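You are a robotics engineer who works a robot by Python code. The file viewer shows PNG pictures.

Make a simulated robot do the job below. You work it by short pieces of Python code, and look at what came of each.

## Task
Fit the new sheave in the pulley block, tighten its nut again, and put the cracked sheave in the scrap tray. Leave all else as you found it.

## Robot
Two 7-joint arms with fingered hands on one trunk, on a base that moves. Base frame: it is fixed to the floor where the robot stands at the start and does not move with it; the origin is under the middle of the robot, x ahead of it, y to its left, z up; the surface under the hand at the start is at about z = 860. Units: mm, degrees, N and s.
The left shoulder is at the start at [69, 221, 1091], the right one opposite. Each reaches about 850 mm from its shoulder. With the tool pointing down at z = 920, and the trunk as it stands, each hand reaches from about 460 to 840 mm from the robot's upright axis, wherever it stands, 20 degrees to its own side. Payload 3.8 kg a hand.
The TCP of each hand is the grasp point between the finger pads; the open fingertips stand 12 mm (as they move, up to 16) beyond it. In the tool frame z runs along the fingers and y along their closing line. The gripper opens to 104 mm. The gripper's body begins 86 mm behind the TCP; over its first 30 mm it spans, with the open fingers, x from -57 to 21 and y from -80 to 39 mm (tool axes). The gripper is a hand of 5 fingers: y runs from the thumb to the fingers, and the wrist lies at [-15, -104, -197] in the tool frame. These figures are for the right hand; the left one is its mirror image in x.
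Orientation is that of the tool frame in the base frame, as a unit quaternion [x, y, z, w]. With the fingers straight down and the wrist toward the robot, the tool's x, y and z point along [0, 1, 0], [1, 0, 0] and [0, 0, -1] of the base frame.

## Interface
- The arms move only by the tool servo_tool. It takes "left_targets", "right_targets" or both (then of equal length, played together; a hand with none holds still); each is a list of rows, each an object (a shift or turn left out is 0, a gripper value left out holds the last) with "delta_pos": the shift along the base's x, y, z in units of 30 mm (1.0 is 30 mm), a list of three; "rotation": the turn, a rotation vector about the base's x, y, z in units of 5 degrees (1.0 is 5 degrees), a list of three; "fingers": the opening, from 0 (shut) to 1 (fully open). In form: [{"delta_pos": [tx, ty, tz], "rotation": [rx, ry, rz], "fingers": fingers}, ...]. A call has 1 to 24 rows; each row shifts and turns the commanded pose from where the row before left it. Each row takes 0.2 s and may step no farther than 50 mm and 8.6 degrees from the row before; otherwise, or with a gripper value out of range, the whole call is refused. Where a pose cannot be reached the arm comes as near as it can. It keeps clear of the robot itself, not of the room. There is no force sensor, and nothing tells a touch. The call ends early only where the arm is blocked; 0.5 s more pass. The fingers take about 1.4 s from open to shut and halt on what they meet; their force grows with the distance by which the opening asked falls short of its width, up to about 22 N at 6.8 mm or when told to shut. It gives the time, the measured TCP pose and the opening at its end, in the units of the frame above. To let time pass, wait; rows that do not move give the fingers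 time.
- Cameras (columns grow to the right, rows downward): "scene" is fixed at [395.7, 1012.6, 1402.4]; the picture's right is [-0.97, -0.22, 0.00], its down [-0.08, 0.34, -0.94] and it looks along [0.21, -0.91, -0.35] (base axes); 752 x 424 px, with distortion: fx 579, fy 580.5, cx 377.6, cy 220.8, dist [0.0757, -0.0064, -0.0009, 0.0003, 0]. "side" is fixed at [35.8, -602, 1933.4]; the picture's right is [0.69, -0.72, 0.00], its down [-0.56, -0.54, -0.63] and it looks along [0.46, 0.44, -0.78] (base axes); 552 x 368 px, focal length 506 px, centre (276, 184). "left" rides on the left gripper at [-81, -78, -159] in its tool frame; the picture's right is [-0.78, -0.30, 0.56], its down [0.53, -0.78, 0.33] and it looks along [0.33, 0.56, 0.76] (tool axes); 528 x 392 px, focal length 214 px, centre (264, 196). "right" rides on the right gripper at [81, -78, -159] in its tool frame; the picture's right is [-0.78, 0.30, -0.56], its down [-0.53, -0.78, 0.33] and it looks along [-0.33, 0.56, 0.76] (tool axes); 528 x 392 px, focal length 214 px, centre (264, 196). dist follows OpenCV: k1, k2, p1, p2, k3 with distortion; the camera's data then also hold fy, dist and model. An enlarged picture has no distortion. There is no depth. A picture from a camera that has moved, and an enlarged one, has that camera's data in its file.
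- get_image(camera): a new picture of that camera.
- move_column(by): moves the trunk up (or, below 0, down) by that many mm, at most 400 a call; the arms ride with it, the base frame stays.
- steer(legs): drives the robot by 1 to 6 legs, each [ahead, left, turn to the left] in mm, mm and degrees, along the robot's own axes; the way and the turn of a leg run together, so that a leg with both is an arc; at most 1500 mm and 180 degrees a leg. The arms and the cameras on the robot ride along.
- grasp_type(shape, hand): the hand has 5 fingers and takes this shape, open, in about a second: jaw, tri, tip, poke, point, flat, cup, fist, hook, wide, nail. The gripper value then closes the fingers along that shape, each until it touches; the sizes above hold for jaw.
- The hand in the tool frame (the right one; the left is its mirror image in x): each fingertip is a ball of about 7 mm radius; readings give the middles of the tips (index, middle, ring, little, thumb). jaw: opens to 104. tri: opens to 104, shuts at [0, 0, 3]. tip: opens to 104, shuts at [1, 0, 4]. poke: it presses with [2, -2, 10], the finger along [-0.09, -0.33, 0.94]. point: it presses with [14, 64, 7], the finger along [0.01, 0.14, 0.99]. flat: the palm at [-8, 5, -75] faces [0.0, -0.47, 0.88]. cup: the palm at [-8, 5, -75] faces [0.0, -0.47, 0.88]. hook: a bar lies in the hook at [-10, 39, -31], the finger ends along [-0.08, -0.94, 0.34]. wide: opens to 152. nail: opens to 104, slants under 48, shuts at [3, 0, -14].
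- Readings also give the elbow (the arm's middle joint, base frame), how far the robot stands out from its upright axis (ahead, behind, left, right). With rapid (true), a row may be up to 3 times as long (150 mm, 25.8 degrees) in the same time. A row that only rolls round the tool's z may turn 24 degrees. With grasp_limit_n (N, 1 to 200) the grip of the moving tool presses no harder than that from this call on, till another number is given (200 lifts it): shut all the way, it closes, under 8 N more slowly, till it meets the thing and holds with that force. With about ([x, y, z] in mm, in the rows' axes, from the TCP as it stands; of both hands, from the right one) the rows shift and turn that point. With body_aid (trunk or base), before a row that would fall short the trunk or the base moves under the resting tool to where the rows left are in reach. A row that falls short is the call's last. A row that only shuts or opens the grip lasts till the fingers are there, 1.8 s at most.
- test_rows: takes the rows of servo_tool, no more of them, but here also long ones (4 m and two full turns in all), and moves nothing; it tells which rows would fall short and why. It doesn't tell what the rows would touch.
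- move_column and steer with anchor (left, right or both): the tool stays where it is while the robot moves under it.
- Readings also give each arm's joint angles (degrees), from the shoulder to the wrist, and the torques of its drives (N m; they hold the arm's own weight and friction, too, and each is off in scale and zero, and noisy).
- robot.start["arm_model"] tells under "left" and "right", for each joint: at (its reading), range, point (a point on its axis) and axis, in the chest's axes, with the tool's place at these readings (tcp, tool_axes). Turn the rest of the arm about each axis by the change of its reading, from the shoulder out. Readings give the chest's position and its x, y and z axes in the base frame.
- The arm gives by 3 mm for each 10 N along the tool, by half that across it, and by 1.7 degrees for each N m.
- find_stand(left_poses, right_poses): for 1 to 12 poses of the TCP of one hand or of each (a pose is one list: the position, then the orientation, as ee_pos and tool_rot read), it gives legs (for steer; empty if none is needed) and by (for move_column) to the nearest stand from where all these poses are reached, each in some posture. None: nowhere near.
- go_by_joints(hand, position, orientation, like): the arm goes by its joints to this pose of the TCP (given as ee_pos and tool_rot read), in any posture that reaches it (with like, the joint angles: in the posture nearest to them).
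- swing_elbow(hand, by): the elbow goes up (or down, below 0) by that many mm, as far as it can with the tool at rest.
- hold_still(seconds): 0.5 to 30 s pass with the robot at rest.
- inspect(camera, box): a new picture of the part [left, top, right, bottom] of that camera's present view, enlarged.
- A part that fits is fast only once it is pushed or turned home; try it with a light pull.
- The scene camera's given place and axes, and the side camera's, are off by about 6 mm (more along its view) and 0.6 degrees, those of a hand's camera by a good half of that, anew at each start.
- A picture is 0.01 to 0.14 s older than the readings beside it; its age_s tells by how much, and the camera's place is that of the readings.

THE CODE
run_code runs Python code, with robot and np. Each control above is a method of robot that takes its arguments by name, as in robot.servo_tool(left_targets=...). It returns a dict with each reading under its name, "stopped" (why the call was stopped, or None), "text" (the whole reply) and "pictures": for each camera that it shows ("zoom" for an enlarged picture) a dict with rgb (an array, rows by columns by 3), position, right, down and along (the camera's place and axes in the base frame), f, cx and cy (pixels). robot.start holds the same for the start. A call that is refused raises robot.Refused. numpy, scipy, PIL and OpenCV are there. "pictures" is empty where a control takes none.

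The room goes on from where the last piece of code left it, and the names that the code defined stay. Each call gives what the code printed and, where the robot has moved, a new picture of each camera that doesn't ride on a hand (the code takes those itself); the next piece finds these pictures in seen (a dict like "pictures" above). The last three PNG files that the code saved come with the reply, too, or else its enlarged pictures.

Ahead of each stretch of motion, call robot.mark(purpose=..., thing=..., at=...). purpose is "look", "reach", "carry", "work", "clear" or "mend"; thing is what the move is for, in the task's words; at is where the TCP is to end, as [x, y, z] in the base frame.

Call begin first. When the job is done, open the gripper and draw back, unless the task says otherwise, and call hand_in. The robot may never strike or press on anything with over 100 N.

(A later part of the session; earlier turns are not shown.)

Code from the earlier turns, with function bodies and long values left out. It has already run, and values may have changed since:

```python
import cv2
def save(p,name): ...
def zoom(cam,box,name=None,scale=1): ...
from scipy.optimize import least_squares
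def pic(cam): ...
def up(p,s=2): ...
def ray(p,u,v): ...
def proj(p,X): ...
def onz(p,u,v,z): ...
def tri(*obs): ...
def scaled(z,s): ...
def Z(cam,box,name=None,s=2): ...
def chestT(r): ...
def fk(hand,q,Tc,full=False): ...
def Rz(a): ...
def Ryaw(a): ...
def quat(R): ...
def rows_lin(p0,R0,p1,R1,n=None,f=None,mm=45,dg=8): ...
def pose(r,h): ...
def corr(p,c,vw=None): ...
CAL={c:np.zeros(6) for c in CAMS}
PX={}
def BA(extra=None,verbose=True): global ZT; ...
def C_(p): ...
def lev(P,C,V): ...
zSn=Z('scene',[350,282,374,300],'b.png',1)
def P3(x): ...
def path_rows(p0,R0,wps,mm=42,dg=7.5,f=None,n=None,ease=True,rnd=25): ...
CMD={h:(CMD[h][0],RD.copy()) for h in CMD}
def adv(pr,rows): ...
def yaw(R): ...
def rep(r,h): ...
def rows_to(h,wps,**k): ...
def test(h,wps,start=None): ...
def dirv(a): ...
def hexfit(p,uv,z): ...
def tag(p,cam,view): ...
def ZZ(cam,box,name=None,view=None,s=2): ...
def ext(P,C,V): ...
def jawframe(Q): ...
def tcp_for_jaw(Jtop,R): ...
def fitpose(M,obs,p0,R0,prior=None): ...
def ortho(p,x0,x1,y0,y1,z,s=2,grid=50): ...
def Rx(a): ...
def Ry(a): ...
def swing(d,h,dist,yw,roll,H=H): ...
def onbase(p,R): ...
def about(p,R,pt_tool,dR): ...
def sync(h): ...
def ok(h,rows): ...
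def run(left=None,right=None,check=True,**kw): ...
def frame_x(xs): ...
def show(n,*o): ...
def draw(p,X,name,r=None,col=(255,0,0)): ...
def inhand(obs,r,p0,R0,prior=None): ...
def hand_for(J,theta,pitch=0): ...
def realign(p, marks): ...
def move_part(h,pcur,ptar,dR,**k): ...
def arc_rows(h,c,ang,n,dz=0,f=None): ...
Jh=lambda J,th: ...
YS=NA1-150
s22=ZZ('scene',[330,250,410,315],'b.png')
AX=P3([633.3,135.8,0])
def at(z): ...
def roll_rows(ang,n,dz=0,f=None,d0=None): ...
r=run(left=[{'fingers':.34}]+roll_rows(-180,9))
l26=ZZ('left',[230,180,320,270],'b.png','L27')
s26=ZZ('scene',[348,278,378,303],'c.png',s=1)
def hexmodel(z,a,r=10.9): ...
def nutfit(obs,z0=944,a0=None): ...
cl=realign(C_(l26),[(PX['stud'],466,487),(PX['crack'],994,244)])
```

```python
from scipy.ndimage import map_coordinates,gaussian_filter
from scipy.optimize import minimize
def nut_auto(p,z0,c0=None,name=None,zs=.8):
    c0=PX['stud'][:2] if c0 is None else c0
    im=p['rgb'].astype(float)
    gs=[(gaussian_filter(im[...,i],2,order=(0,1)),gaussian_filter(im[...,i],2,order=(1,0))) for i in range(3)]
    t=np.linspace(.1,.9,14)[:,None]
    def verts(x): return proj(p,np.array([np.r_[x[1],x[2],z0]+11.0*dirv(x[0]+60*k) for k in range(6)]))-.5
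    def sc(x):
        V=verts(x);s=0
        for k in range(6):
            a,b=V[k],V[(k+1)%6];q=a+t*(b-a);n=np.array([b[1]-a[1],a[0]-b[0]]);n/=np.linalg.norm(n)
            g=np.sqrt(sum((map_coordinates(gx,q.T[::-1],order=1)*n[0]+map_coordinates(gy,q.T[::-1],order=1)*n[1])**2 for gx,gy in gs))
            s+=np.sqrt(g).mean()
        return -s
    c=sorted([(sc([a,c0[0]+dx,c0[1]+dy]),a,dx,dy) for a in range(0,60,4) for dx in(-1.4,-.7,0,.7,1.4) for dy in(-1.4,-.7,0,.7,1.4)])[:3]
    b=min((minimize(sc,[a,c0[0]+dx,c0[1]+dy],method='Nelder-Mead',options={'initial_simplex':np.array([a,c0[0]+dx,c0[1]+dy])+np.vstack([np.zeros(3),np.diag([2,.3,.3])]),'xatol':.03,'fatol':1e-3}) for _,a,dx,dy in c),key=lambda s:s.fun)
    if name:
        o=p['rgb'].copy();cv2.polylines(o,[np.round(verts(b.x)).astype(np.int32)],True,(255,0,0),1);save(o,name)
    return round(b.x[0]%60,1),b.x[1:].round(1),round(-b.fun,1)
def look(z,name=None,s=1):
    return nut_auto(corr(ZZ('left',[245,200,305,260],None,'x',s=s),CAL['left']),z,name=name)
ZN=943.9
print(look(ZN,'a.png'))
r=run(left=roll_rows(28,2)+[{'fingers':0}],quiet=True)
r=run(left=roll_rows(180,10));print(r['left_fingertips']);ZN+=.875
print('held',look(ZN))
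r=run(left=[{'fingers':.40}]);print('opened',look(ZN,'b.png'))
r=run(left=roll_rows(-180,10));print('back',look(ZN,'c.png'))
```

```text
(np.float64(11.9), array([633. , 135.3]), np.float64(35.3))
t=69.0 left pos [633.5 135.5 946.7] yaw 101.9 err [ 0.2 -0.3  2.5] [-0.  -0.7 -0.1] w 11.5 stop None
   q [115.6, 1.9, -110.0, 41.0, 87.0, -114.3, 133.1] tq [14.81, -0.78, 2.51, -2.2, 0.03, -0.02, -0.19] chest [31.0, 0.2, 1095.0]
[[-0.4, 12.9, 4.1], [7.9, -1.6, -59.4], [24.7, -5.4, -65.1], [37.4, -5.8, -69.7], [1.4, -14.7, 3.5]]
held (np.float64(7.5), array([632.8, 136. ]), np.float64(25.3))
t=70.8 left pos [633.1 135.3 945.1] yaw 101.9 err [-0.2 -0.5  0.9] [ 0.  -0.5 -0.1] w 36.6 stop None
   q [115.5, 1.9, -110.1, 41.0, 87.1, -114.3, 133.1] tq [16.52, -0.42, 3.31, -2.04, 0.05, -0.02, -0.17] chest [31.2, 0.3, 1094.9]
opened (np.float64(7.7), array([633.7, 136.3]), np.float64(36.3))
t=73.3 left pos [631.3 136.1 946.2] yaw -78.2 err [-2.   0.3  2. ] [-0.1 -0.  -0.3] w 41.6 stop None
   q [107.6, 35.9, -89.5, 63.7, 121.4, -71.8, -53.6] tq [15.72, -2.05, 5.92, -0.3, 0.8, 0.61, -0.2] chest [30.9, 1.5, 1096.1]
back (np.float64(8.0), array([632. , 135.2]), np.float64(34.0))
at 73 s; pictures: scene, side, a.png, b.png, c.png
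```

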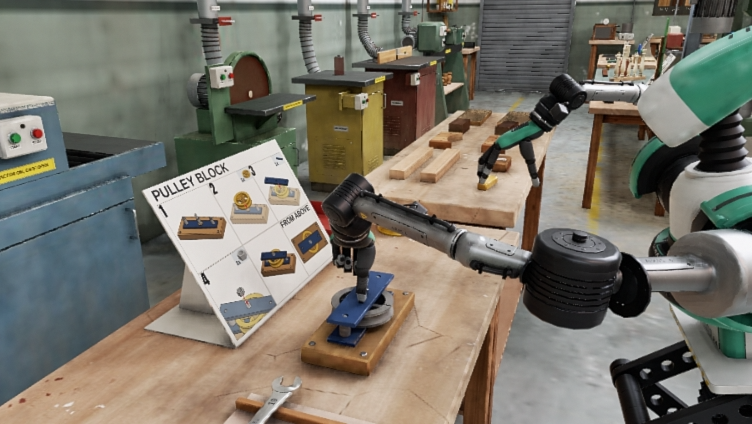

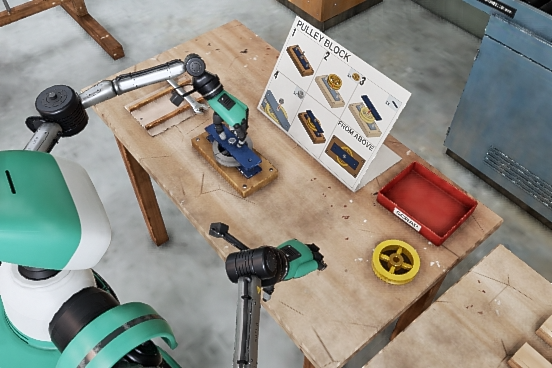

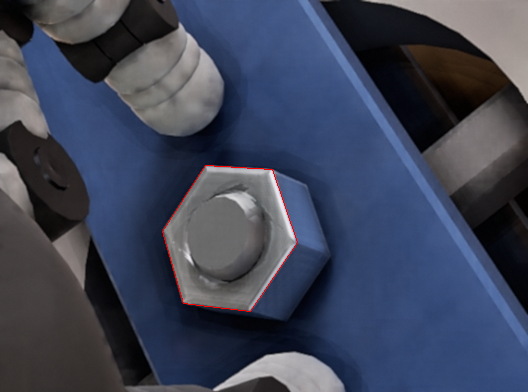

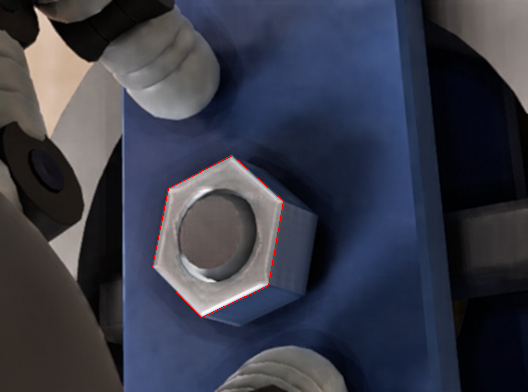

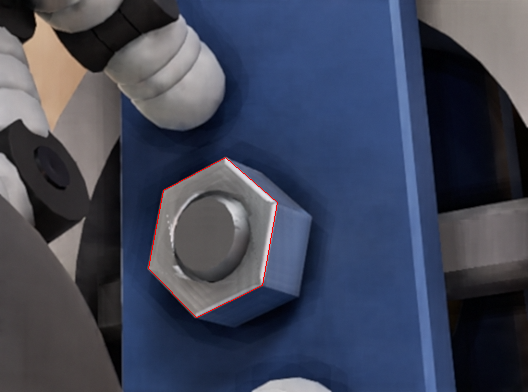

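```python
def nut_z(a,z0,name=None,cam='scene',rng=2.5):
    box=[346,266,382,304] if cam=='scene' else [220,126,244,150]
    p=C_(ZZ(cam,box,None,s=1));im=p['rgb'].astype(float)
    gs=[(gaussian_filter(im[...,i],1.5,order=(0,1)),gaussian_filter(im[...,i],1.5,order=(1,0))) for i in range(3)]
    t=np.linspace(.1,.9,14)[:,None]
    def sc(z):
        V=proj(p,hexmodel(z,a,11.0))-.5;s=0
        for k in range(6):
            A,b=V[k],V[(k+1)%6];q=A+t*(b-A);n=np.array([b[1]-A[1],A[0]-b[0]]);n/=np.linalg.norm(n)
            s+=np.sqrt(np.sqrt(sum((map_coordinates(gx,q.T[::-1],order=1)*n[0]+map_coordinates(gy,q.T[::-1],order=1)*n[1])**2 for gx,gy in gs))).mean()
        return s
    zs=np.arange(z0-rng,z0+rng,.05);S=[sc(z) for z in zs];z=zs[int(np.argmax(S))]
    if name:
        o=p['rgb'].copy();cv2.polylines(o,[np.round(proj(p,hexmodel(z,a,11.0))-.5).astype(np.int32)],True,(255,0,0),1);save(o,name)
    return round(z,2)
def near60(a,t): return a+60*round((t-a)/60)
def cyaw(): return yaw(CMD['left'][1])
ang=8.0;ZN=nut_z(ang,944.8);print(ZN)
def unscrew(n,name=None):
    global ang,ZN
    for i in range(n):
        y=near60(ang+30,-85);d=y-cyaw()
        pre=[{'rotation':[0,0,d/5]}] if abs(d)>6 else []
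        run(left=pre+[{'fingers':0}],quiet=True)
        dz=min(.875,max(0,ZN+.875-3.3-CMD['left'][0][2]))
        r=run(left=roll_rows(103-cyaw(),10,dz),quiet=True);w=r['left_width'];ft=r['left_fingertips']
        r=run(left=[{'fingers':.40}],quiet=True)
        a1=look(ZN+.875)[0]
        r=run(left=roll_rows(near60(a1+30,-85)-cyaw(),10),quiet=True)
        ang,c,s=look(ZN+.875,name and 'a.png');z=nut_z(ang,ZN+.6,name and 'b.png')
        print(r['time_s'],'w',w,ft[0],ft[4],'ang',a1,ang,c,s,'z',z,round(z-ZN,2),'tcp',r['left_ee_pos'],round(cyaw()))
        ZN=z
unscrew(4,True)
```

```text
944.25
81.4 w 12.6 [-0.9, 12.4, 4.6] [-0.7, -16.0, 3.0] ang 8.9 9.2 [633.5 135.3] 33.6 z 946.0 1.75 tcp [632.7, 134.0, 945.3] -81
90.3 w 9.9 [0.4, 12.7, 4.8] [-0.1, -16.0, 3.1] ang 10.5 10.1 [633.4 136. ] 34.4 z 946.9 0.9 tcp [632.9, 135.3, 947.6] -80
98.3 w 12.9 [-1.3, 12.9, 4.6] [-0.2, -16.2, 1.9] ang 10.0 9.6 [633.9 135.2] 31.8 z 947.75 0.85 tcp [632.5, 133.3, 945.0] -80
105.9 w 15.0 [-1.1, 11.8, 3.3] [0.1, -15.6, 2.6] ang 4.8 5.0 [632.4 136. ] 33.6 z 948.6 0.85 tcp [633.3, 135.3, 946.9] -85
at 106 s; pictures: scene, side, a.png, b.png
```

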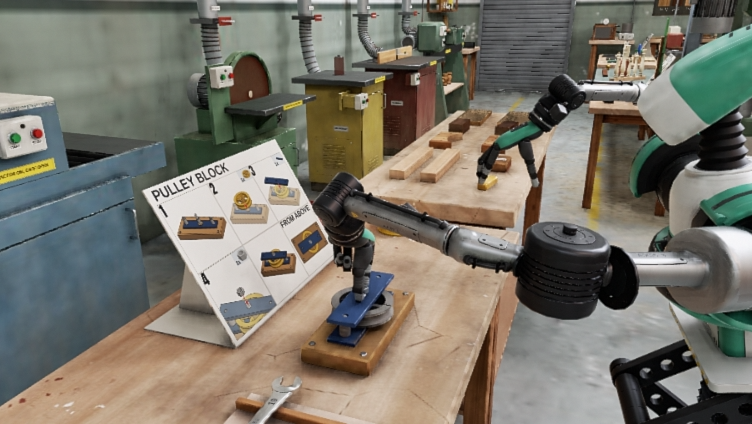

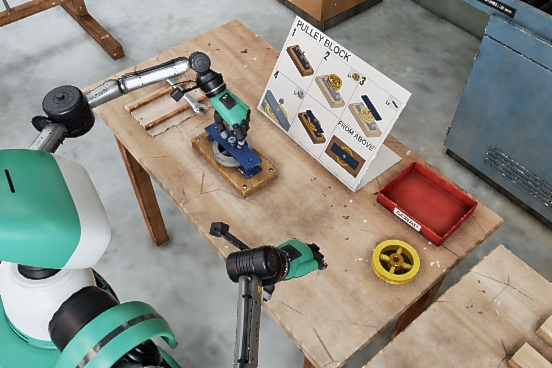

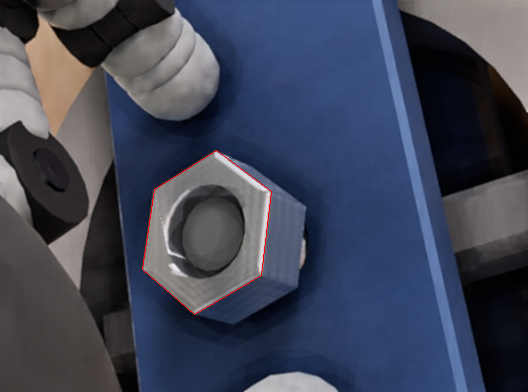

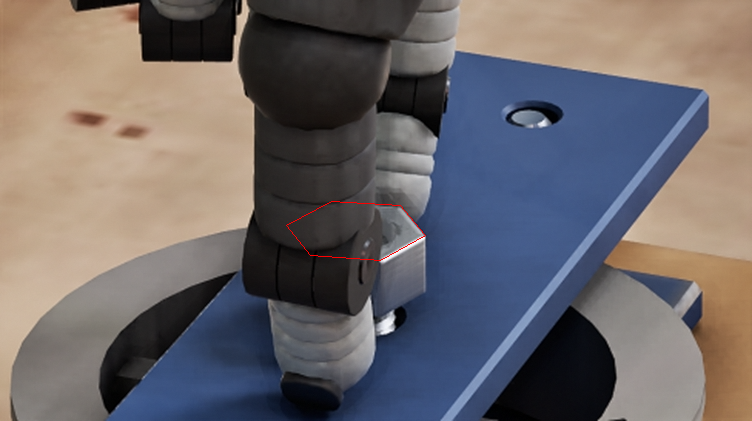

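```python
unscrew(3,True)
```

```text
114.3 w 15.2 [-1.5, 13.2, 3.6] [1.4, -15.7, 3.5] ang 7.6 7.8 [632.4 135.3] 34.1 z 949.55 0.95 tcp [632.3, 135.1, 947.6] -82
123.3 w 13.1 [-1.8, 11.9, 4.0] [-0.1, -16.2, 3.3] ang 11.3 11.0 [631.9 135.5] 34.1 z 950.6 1.05 tcp [633.3, 136.6, 946.8] -79
132.0 w 12.5 [-1.7, 11.9, 4.1] [0.9, -16.6, 2.2] ang 8.8 8.2 [632.9 136.1] 33.4 z 950.5 -0.1 tcp [633.4, 136.8, 949.6] -81
at 132 s; pictures: scene, side, a.png, b.png
```

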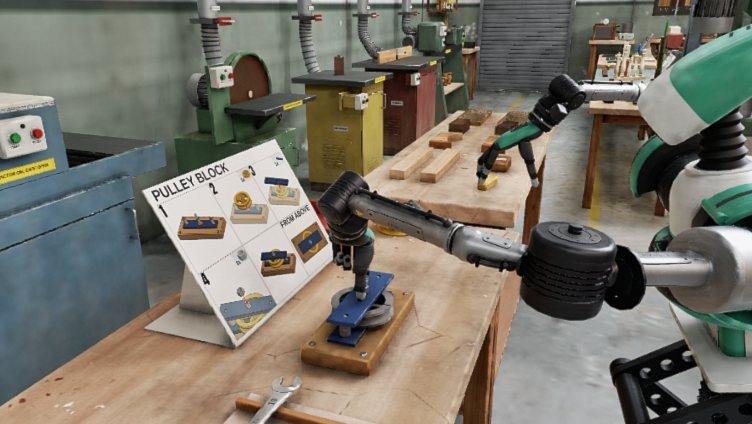

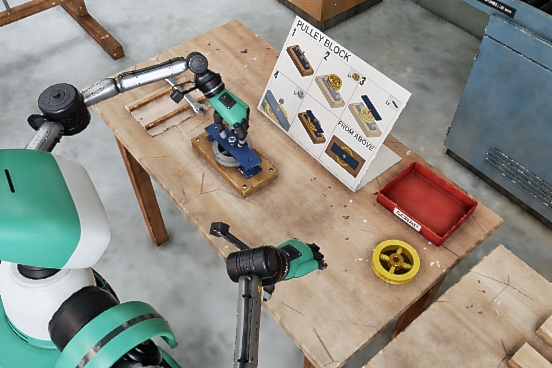

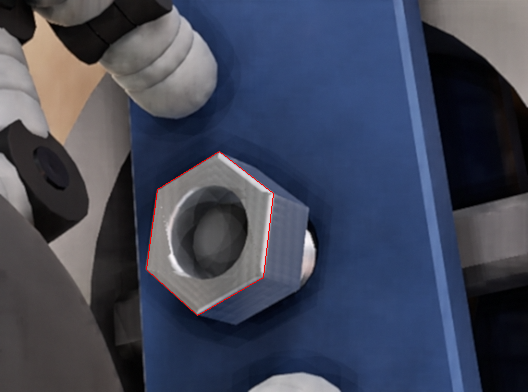

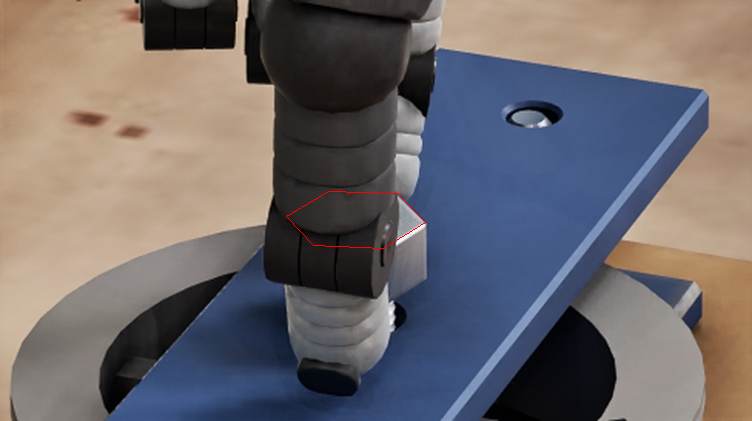

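```python
s27=ZZ('scene',[356,276,376,296],None,s=2);d27=ZZ('side',[222,130,242,150],None,s=2)
for p,n in((s27,'a.png'),(d27,'b.png')):
    c=C_(p);o=p['rgb'].copy()
    for z,col in((950.4,(255,0,0)),(951.25,(0,255,0))):
        for q in proj(c,hexmodel(z,ang,11.0)):cv2.circle(o,(int(q[0]),int(q[1])),2,col,-1)
    save(o,n)
l27=ZZ('left',[250,205,300,255],'c.png','x')
```

```text
at 132 s; pictures: a.png, b.png, c.png
```

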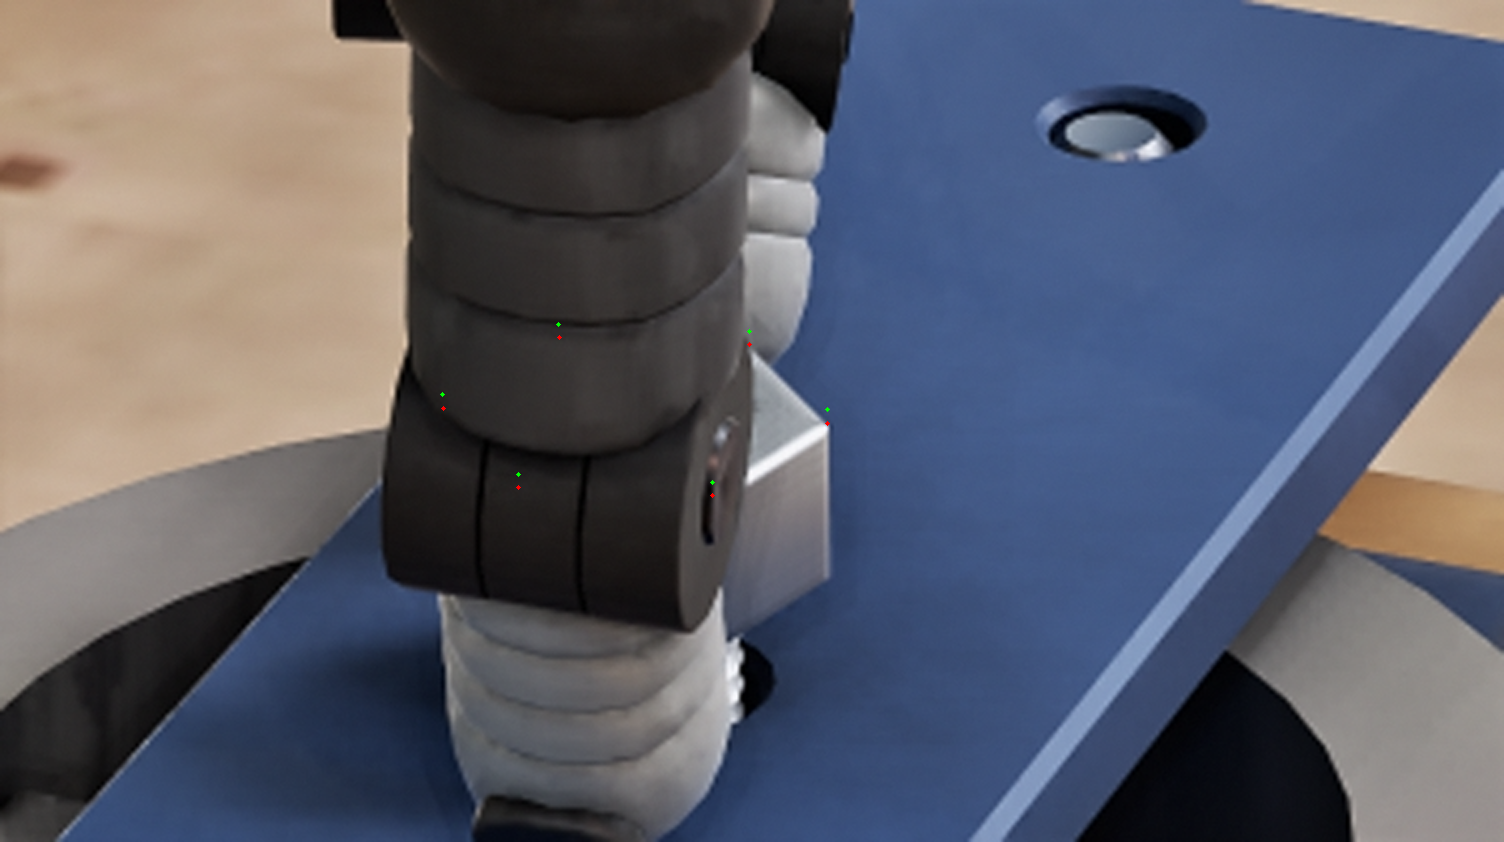

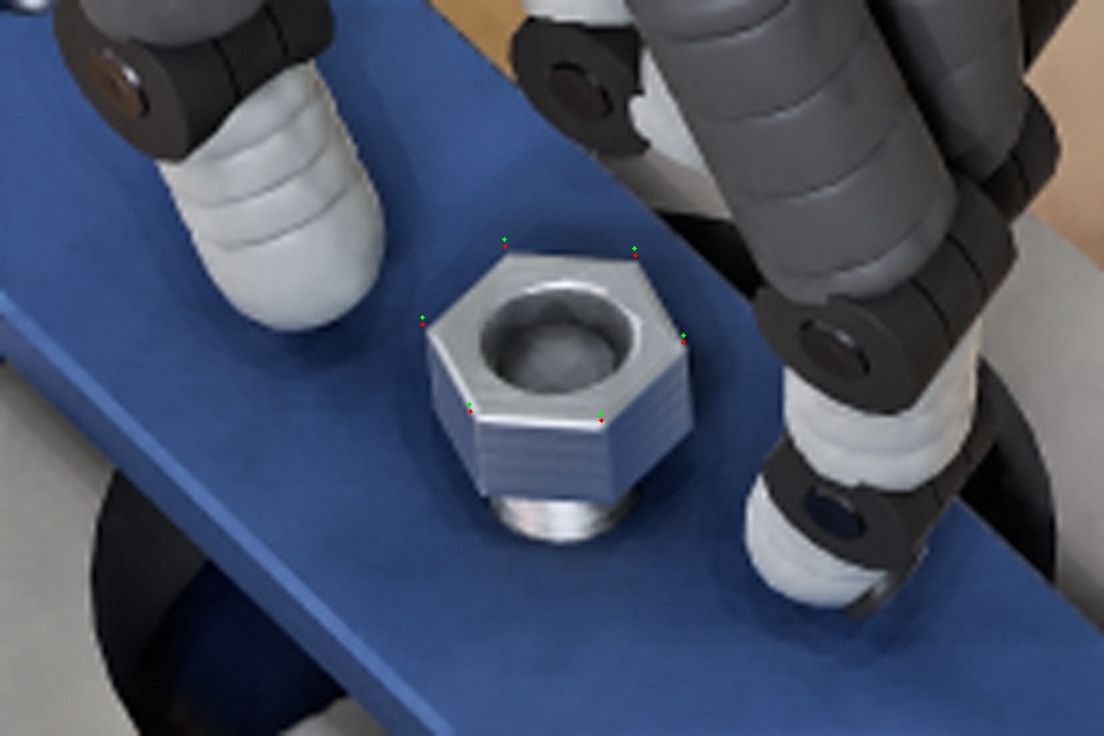

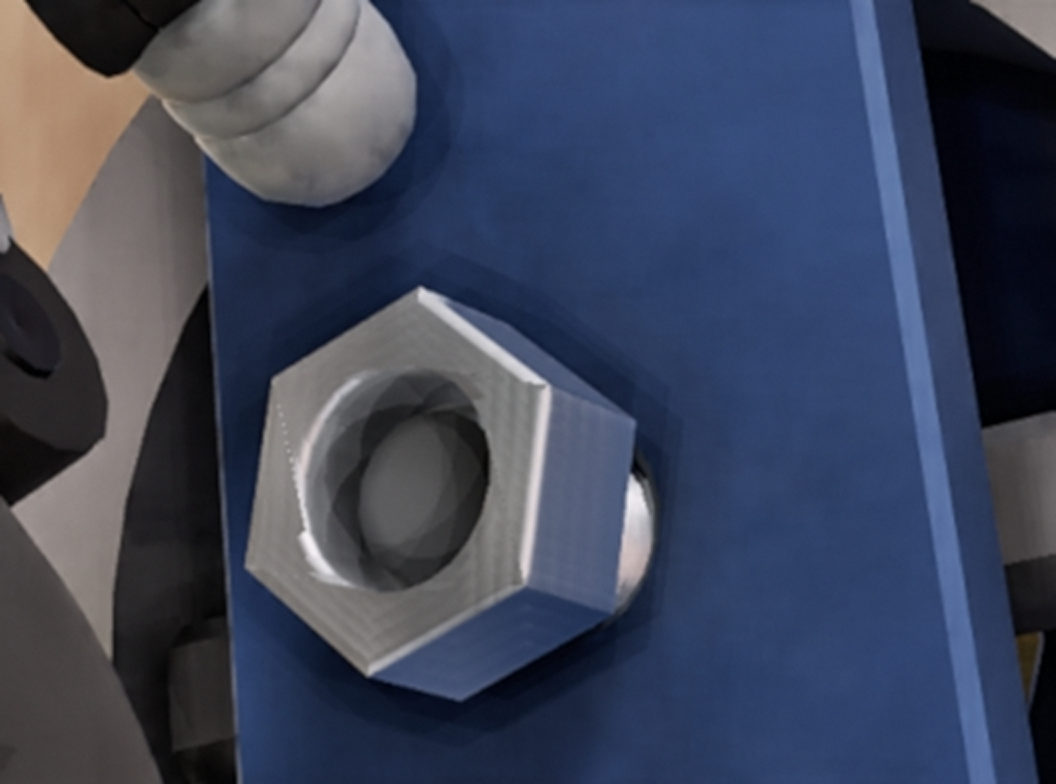

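```python
p,R=CMD['left']
robot.mark(purpose='carry',thing='nut',at=[570,305,871])
r=run(left=[{'delta_pos':[0,-0.5/30,1.2/30]},{'fingers':0}],grasp_limit_n=8);print(r['left_fingertips'])
l28=ZZ('left',[245,200,305,260],'a.png','x',s=1)
r=run(left=[{'delta_pos':[0,0,2.5/30],'rotation':[0,0,.6]}]*2);print(r['left_fingertips'])
l29=ZZ('left',[245,200,305,260],'b.png','x',s=1)
d29=ZZ('side',[218,122,248,152],'c.png',s=1)
```

```text
t=134.2 left pos [633.7 136.5 949.8] yaw -81.2 err [0.4 1.2 0.7] [-0.   0.1  0. ] w 13.6 stop None
   q [108.4, 34.1, -91.2, 60.5, 124.3, -73.6, -57.9] tq [17.25, -1.0, 6.99, -0.32, 0.94, 0.63, -0.19] chest [30.9, 0.9, 1098.6]
[[-1.8, 12.5, 4.6], [9.0, -3.8, -52.9], [24.3, -6.7, -60.3], [35.5, -7.4, -66.4], [-0.4, -16.1, 3.2]]
t=135.1 left pos [633.  135.3 956.2] yaw -75.1 err [-0.3  0.   2.1] [-0.1  0.2  0.1] w 13.5 stop None
   q [109.5, 36.3, -91.9, 64.8, 122.2, -69.9, -50.2] tq [17.68, -1.44, 7.14, -0.27, 0.82, 0.88, -0.15] chest [30.9, 1.0, 1098.6]
[[-1.8, 12.5, 4.6], [7.6, -2.7, -58.7], [25.3, -6.4, -65.0], [37.0, -6.2, -70.0], [-0.8, -16.5, 2.3]]
at 135 s; pictures: scene, side, a.png, b.png, c.png
```

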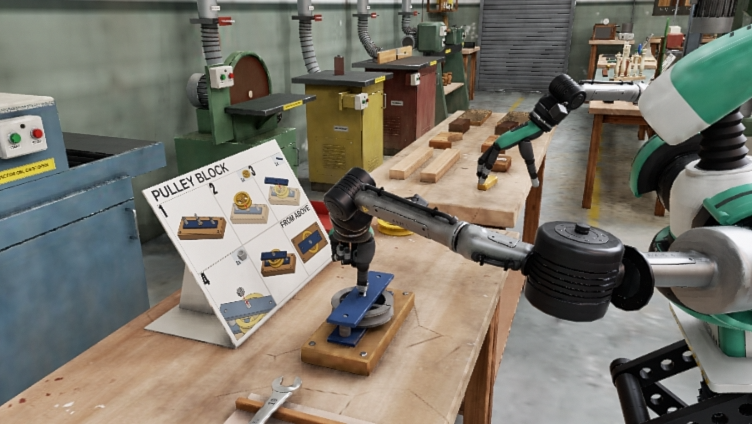

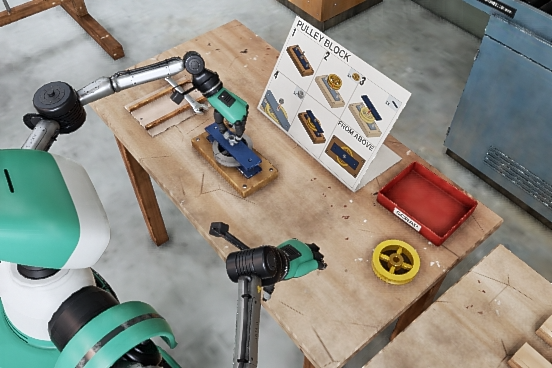

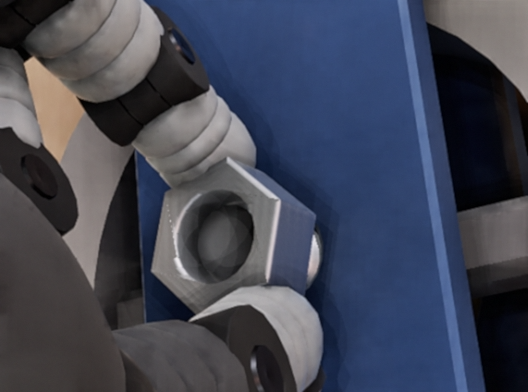

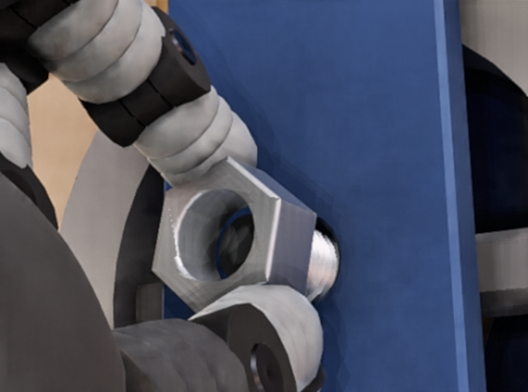

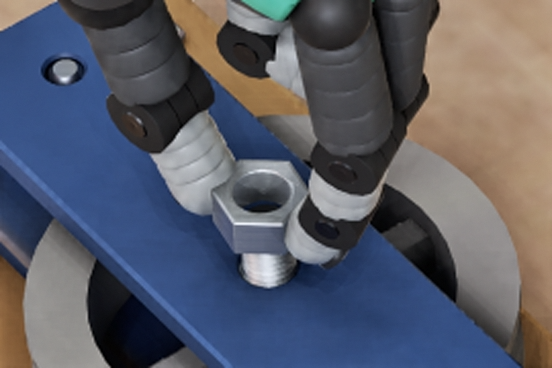

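```python
p,R=CMD['left']
NT=P3([575,310,0])
r=run(left=rows_to('left',[(p+[0,0,22],R),([585,270,975],Ryaw(-20)),(NT+[0,0,915],Ryaw(-7)),(NT+[0,0,876],Ryaw(-7))],mm=38,dg=8,rnd=30));print(r['left_fingertips'])
l30=ZZ('left',[245,200,305,260],'a.png','x',s=1)
s30=ZZ('scene',[335,360,405,410],'b.png',s=1)
```

```text
t=138.0 left pos [575.1 310.1 875.4] yaw -7.1 err [ 0.1  0.1 -0.6] [-0.3  0.  -0.1] w 13.5 stop None
   q [119.5, 72.2, -112.6, 106.2, 73.8, -50.3, 34.1] tq [10.97, -3.52, 8.2, -0.27, -0.07, 1.04, -0.13] chest [32.1, -0.1, 1096.8]
[[-1.8, 12.5, 4.6], [7.9, -1.6, -57.9], [25.0, -5.0, -65.1], [36.9, -4.9, -70.9], [-0.8, -16.5, 2.3]]
at 138 s; pictures: scene, side, a.png, b.png
```

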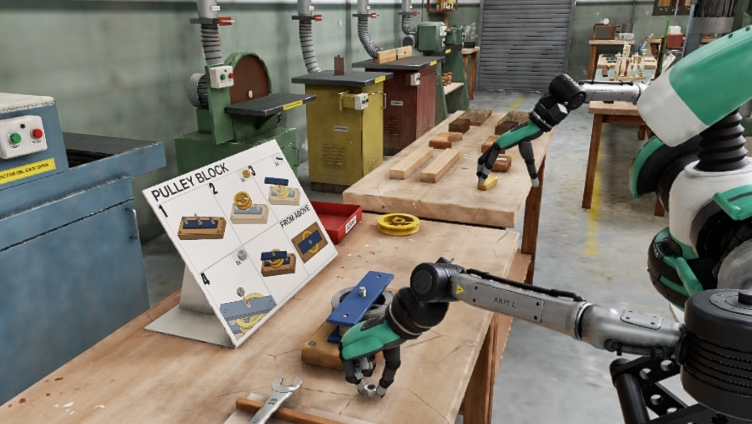

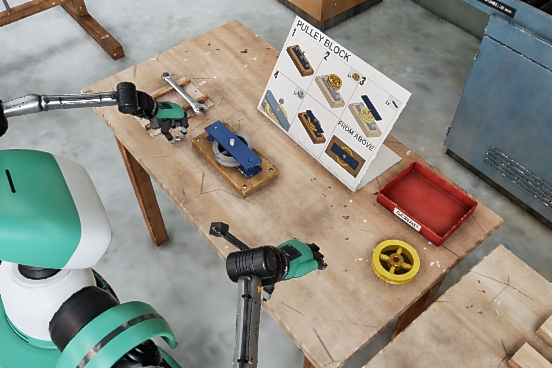

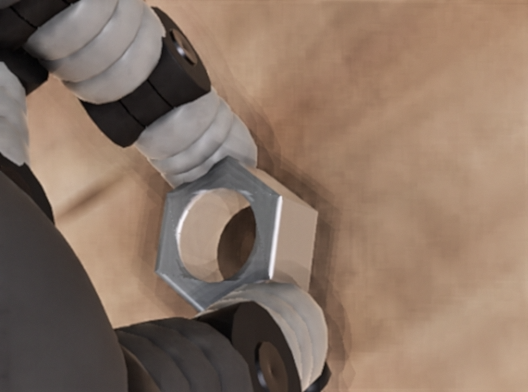

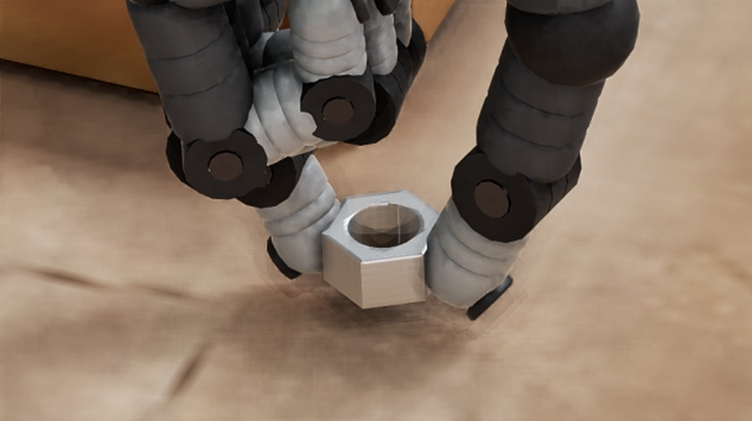

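```python
p,R=CMD['left']
r=run(left=rows_to('left',[(p+[0,0,-4.6],R)],n=2));print(r['left_fingertips'])
r=run(left=[{'fingers':.36}]);NUTG=pose(r,'left')
l31=ZZ('left',[245,200,305,260],'a.png','x',s=1)
robot.mark(purpose='reach',thing='top plate',at=[633.3,135.8,933])
YP=-6.9;p,R=CMD['left']
r=run(left=rows_to('left',[(p+[0,0,70],R),([600,250,975],Ryaw(YP)),(at(972),Ryaw(YP))],mm=42,rnd=35))
r=robot.grasp_type(shape='tri',hand='left');LAST=r
r=run(left=rows_to('left',[(at(950),Ryaw(YP))],n=4,f=.54));print(r['left_fingertips'])
l32=ZZ('left',[215,150,355,280],'b.png','L32')
s32=ZZ('scene',[315,262,415,345],'c.png')
```

```text
t=138.7 left pos [575.1 310.8 872.8] yaw -7.1 err [0.1 0.8 1.4] [-0.3  0.  -0.1] w 13.5 stop None
   q [119.2, 72.1, -112.6, 106.1, 73.5, -49.8, 34.3] tq [10.51, -4.1, 7.81, -0.57, -0.06, 0.96, -0.15] chest [32.2, -0.1, 1096.8]
[[-1.8, 12.5, 4.6], [7.9, -1.6, -57.9], [25.0, -5.0, -65.1], [36.9, -4.9, -70.9], [-0.8, -16.5, 2.3]]
t=140.2 left pos [575.  310.9 871.9] yaw -7.1 err [0.  0.9 0.5] [-0.2  0.1 -0.1] w 41.7 stop None
   q [119.1, 72.2, -112.7, 106.3, 73.4, -49.9, 34.4] tq [10.68, -4.01, 7.17, -0.32, 0.09, 0.8, -0.2] chest [31.8, -0.2, 1096.8]
t=142.4 left pos [634.7 137.  974.1] yaw -7.1 err [1.4 1.2 2.1] [-0.2  0.1 -0.2] w 38.0 stop None
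   q [124.2, 41.3, -105.6, 92.4, 79.6, -62.0, 48.9] tq [14.46, -2.06, 7.87, -1.46, -0.26, 0.89, -0.14] chest [32.5, 0.0, 1096.4]
t=144.6 left pos [632.4 136.9 951.1] yaw -7.1 err [-0.9  1.1  1.1] [-0.2  0.1 -0.2] w 56.0 stop None
   q [122.3, 41.5, -107.4, 93.4, 77.2, -59.3, 50.8] tq [15.34, -1.77, 7.99, -1.61, -0.14, 0.81, -0.19] chest [30.2, 0.4, 1099.6]
[[-8.7, 36.7, 4.2], [9.0, 35.0, 3.9], [25.2, -6.9, -56.0], [36.5, -7.9, -61.3], [-0.3, -34.3, 3.3]]
at 145 s; pictures: scene, side, a.png, b.png, c.png
```

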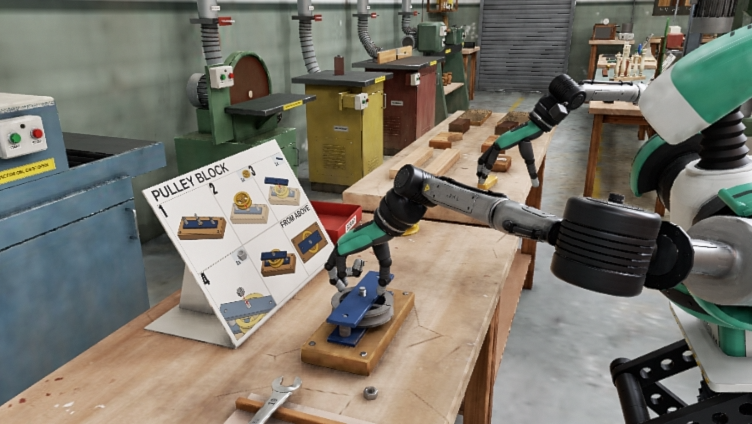

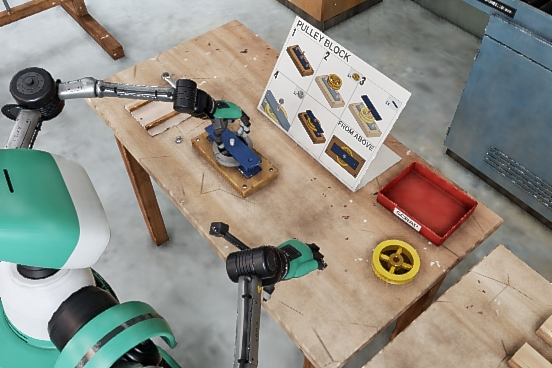

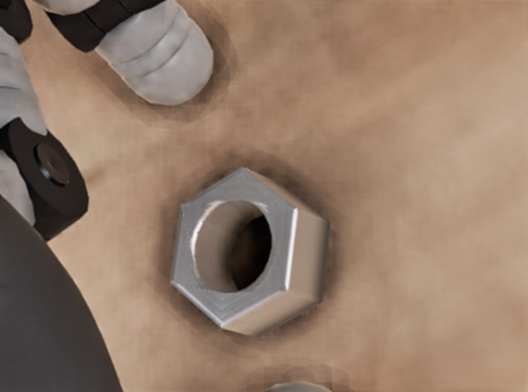

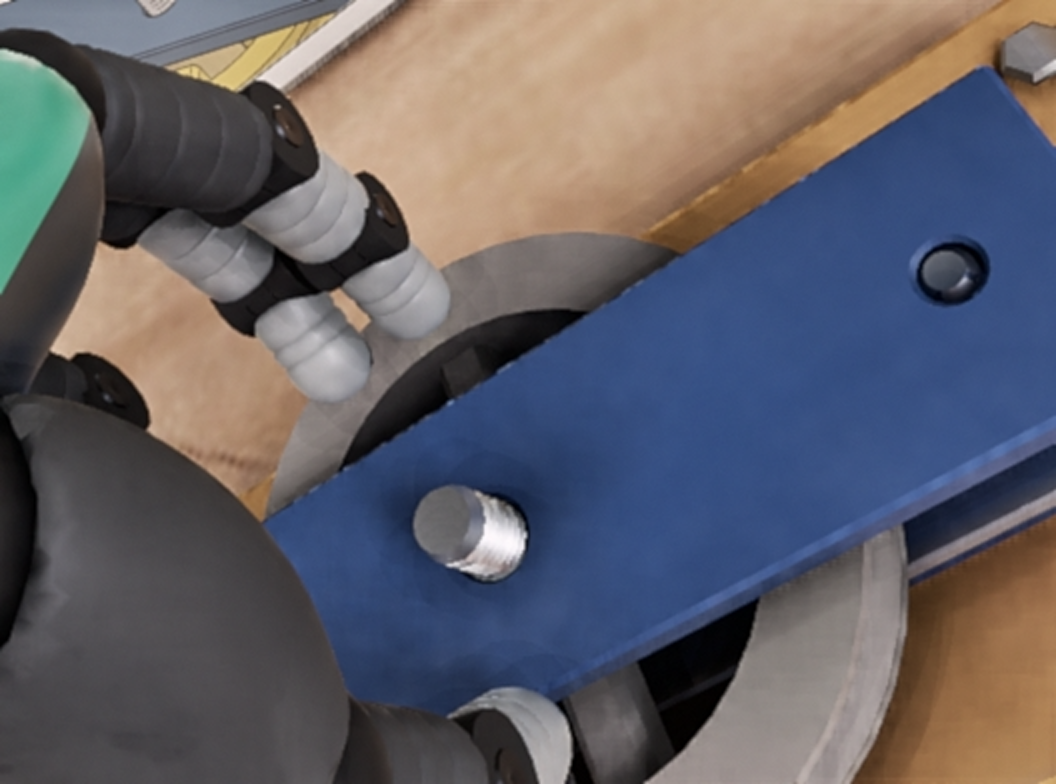

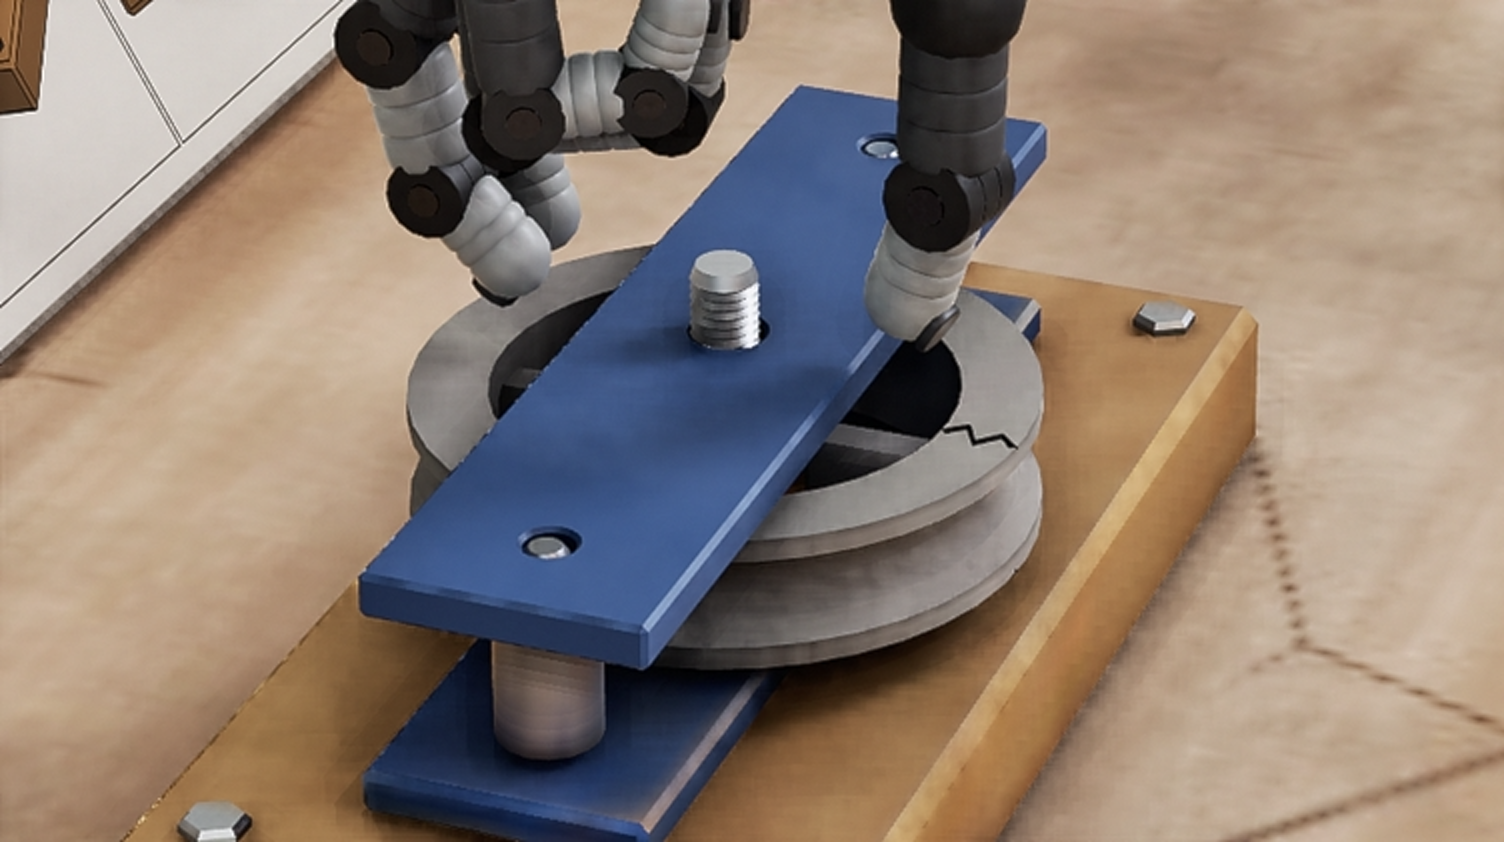

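```python
c=corr(l32,CAL['left']);sa=onz(c,441,521,946.6);print(sa,onz(c,945,271,933))
pm,Rm=pose(LAST,'left');pc,Rc=CMD['left']
tgt=P3([(sa[0]+633.3)/2,(sa[1]+135.8)/2,932.9])
r=run(left=rows_to('left',[(pc+tgt-pm,Rc)],n=4,f=.51));print(r['left_fingertips'])
l33=ZZ('left',[215,150,355,280],'a.png','L33')
s33=ZZ('scene',[325,272,405,330],'b.png')
```

```text
[632.1 134.3 946.6] [622.8  57.5 933. ]
t=145.8 left pos [633.9 134.  932.6] yaw -7.1 err [0.3 0.1 0.8] [-0.3  0.  -0.2] w 53.0 stop None
   q [120.5, 41.3, -107.9, 93.7, 75.1, -58.0, 52.3] tq [14.98, -2.65, 7.86, -1.53, -0.22, 0.73, -0.18] chest [30.1, 0.4, 1099.6]
[[-9.0, 33.3, 3.4], [9.5, 33.9, 4.4], [25.2, -6.9, -56.0], [36.9, -8.4, -60.6], [-0.3, -34.3, 3.3]]
at 146 s; pictures: scene, side, a.png, b.png
```

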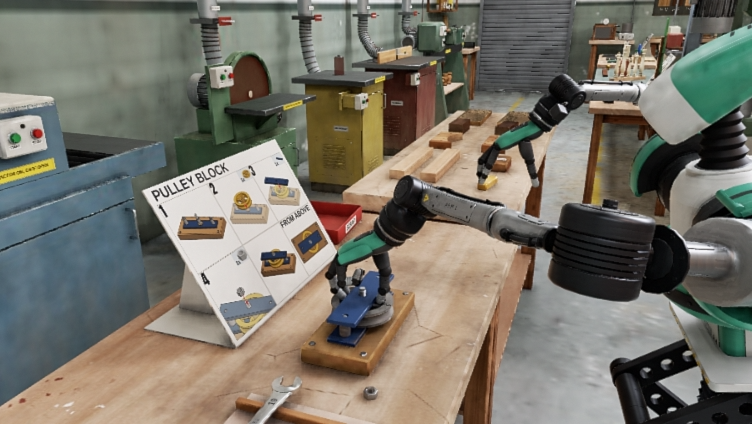

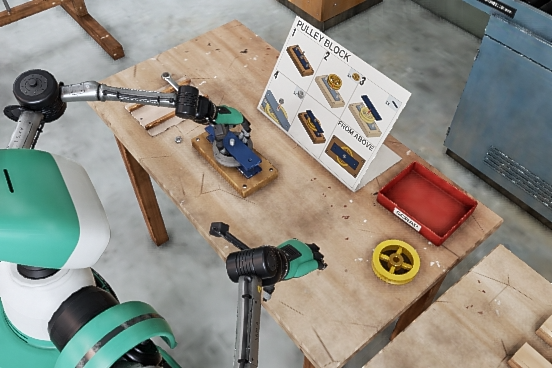

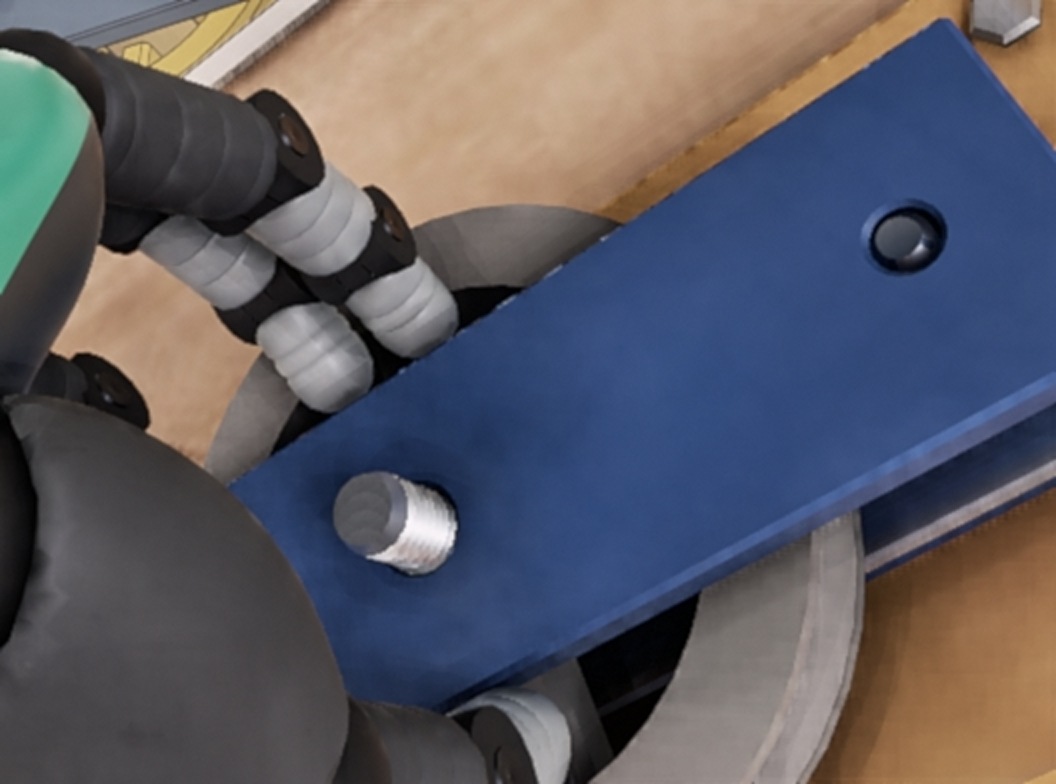

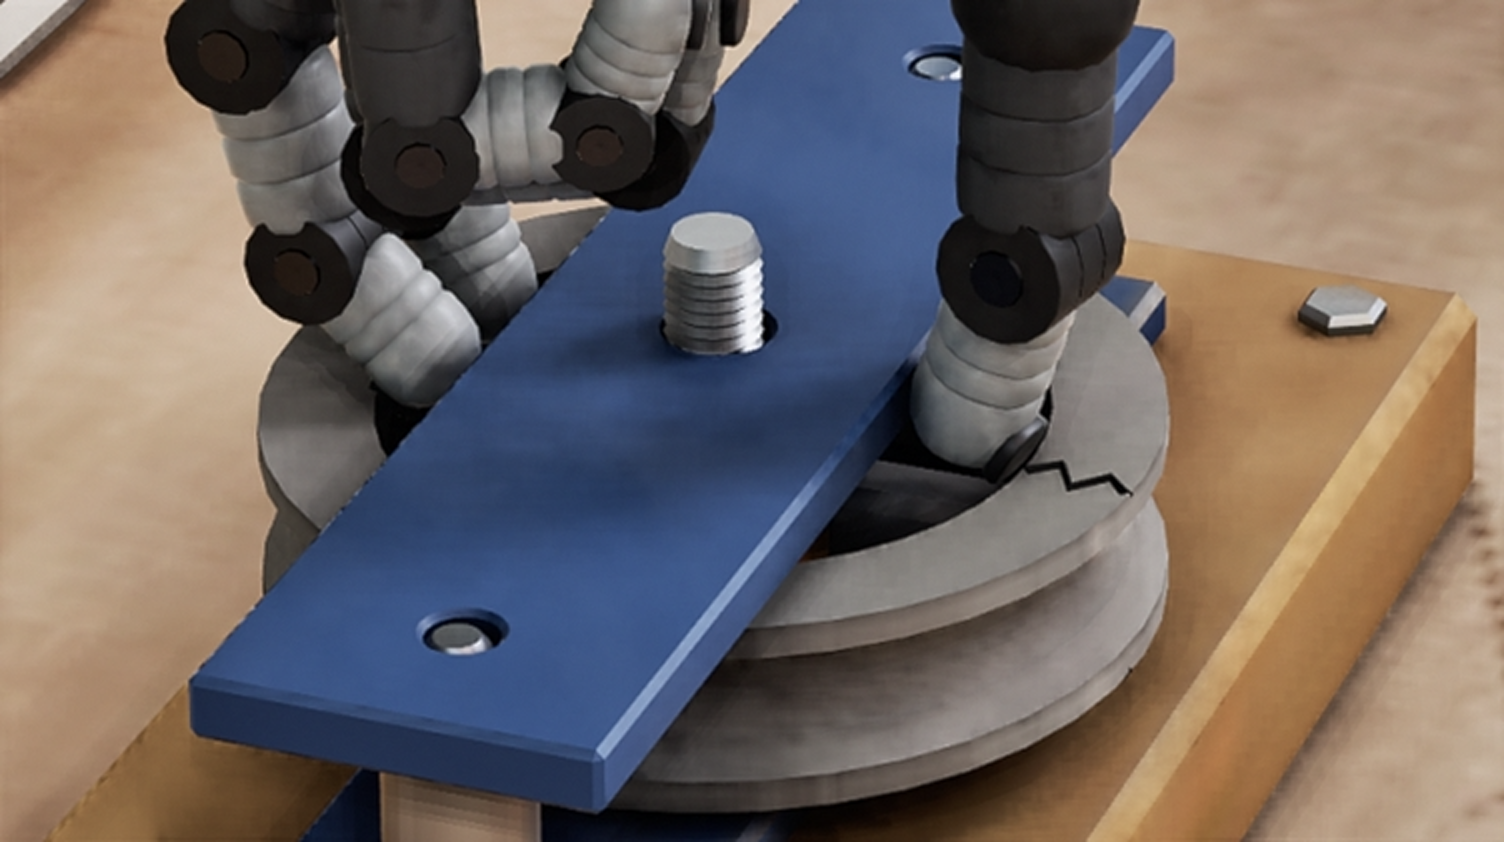

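```python
r=run(left=[{'fingers':0}],grasp_limit_n=18);print(r['left_fingertips'])
PLG=(pose(r,'left'),CMD['left'])
l34=ZZ('left',[215,150,385,280],'a.png','L34')
robot.mark(purpose='carry',thing='top plate',at=[612,450,915])
p,R=CMD['left']
r=run(left=rows_to('left',[(p+[0,0,5],R)],n=3));print(r['left_fingertips'])
l35=ZZ('left',[215,150,385,280],'b.png','L35')
s35=ZZ('scene',[315,258,415,345],'c.png')
```

```text
t=146.8 left pos [633.5 133.9 932.2] yaw -7.1 err [-0.1 -0.   0.4] [-0.2  0.1 -0.2] w 44.1 stop None
   q [120.5, 41.2, -107.9, 93.6, 75.1, -58.0, 52.3] tq [15.5, -1.67, 8.36, -1.65, -0.39, 1.06, -0.16] chest [29.9, 0.6, 1099.5]
[[-9.2, 28.1, 4.1], [8.8, 27.7, 3.8], [23.9, -7.0, -57.7], [36.2, -8.2, -63.4], [0.3, -30.7, 3.0]]
t=147.8 left pos [634.2 135.5 934.5] yaw -7.1 err [ 0.6  1.6 -2.3] [-0.2  0.1 -0.2] w 40.9 stop None
   q [120.7, 41.3, -107.6, 93.7, 75.4, -58.4, 52.0] tq [18.68, -1.9, 10.49, -2.56, -0.46, 1.22, -0.14] chest [31.6, -0.0, 1098.4]
[[-9.2, 28.1, 4.1], [8.8, 27.7, 3.8], [25.8, -6.2, -63.5], [36.9, -6.6, -69.3], [0.3, -30.7, 3.0]]
at 148 s; pictures: scene, side, a.png, b.png, c.png
```

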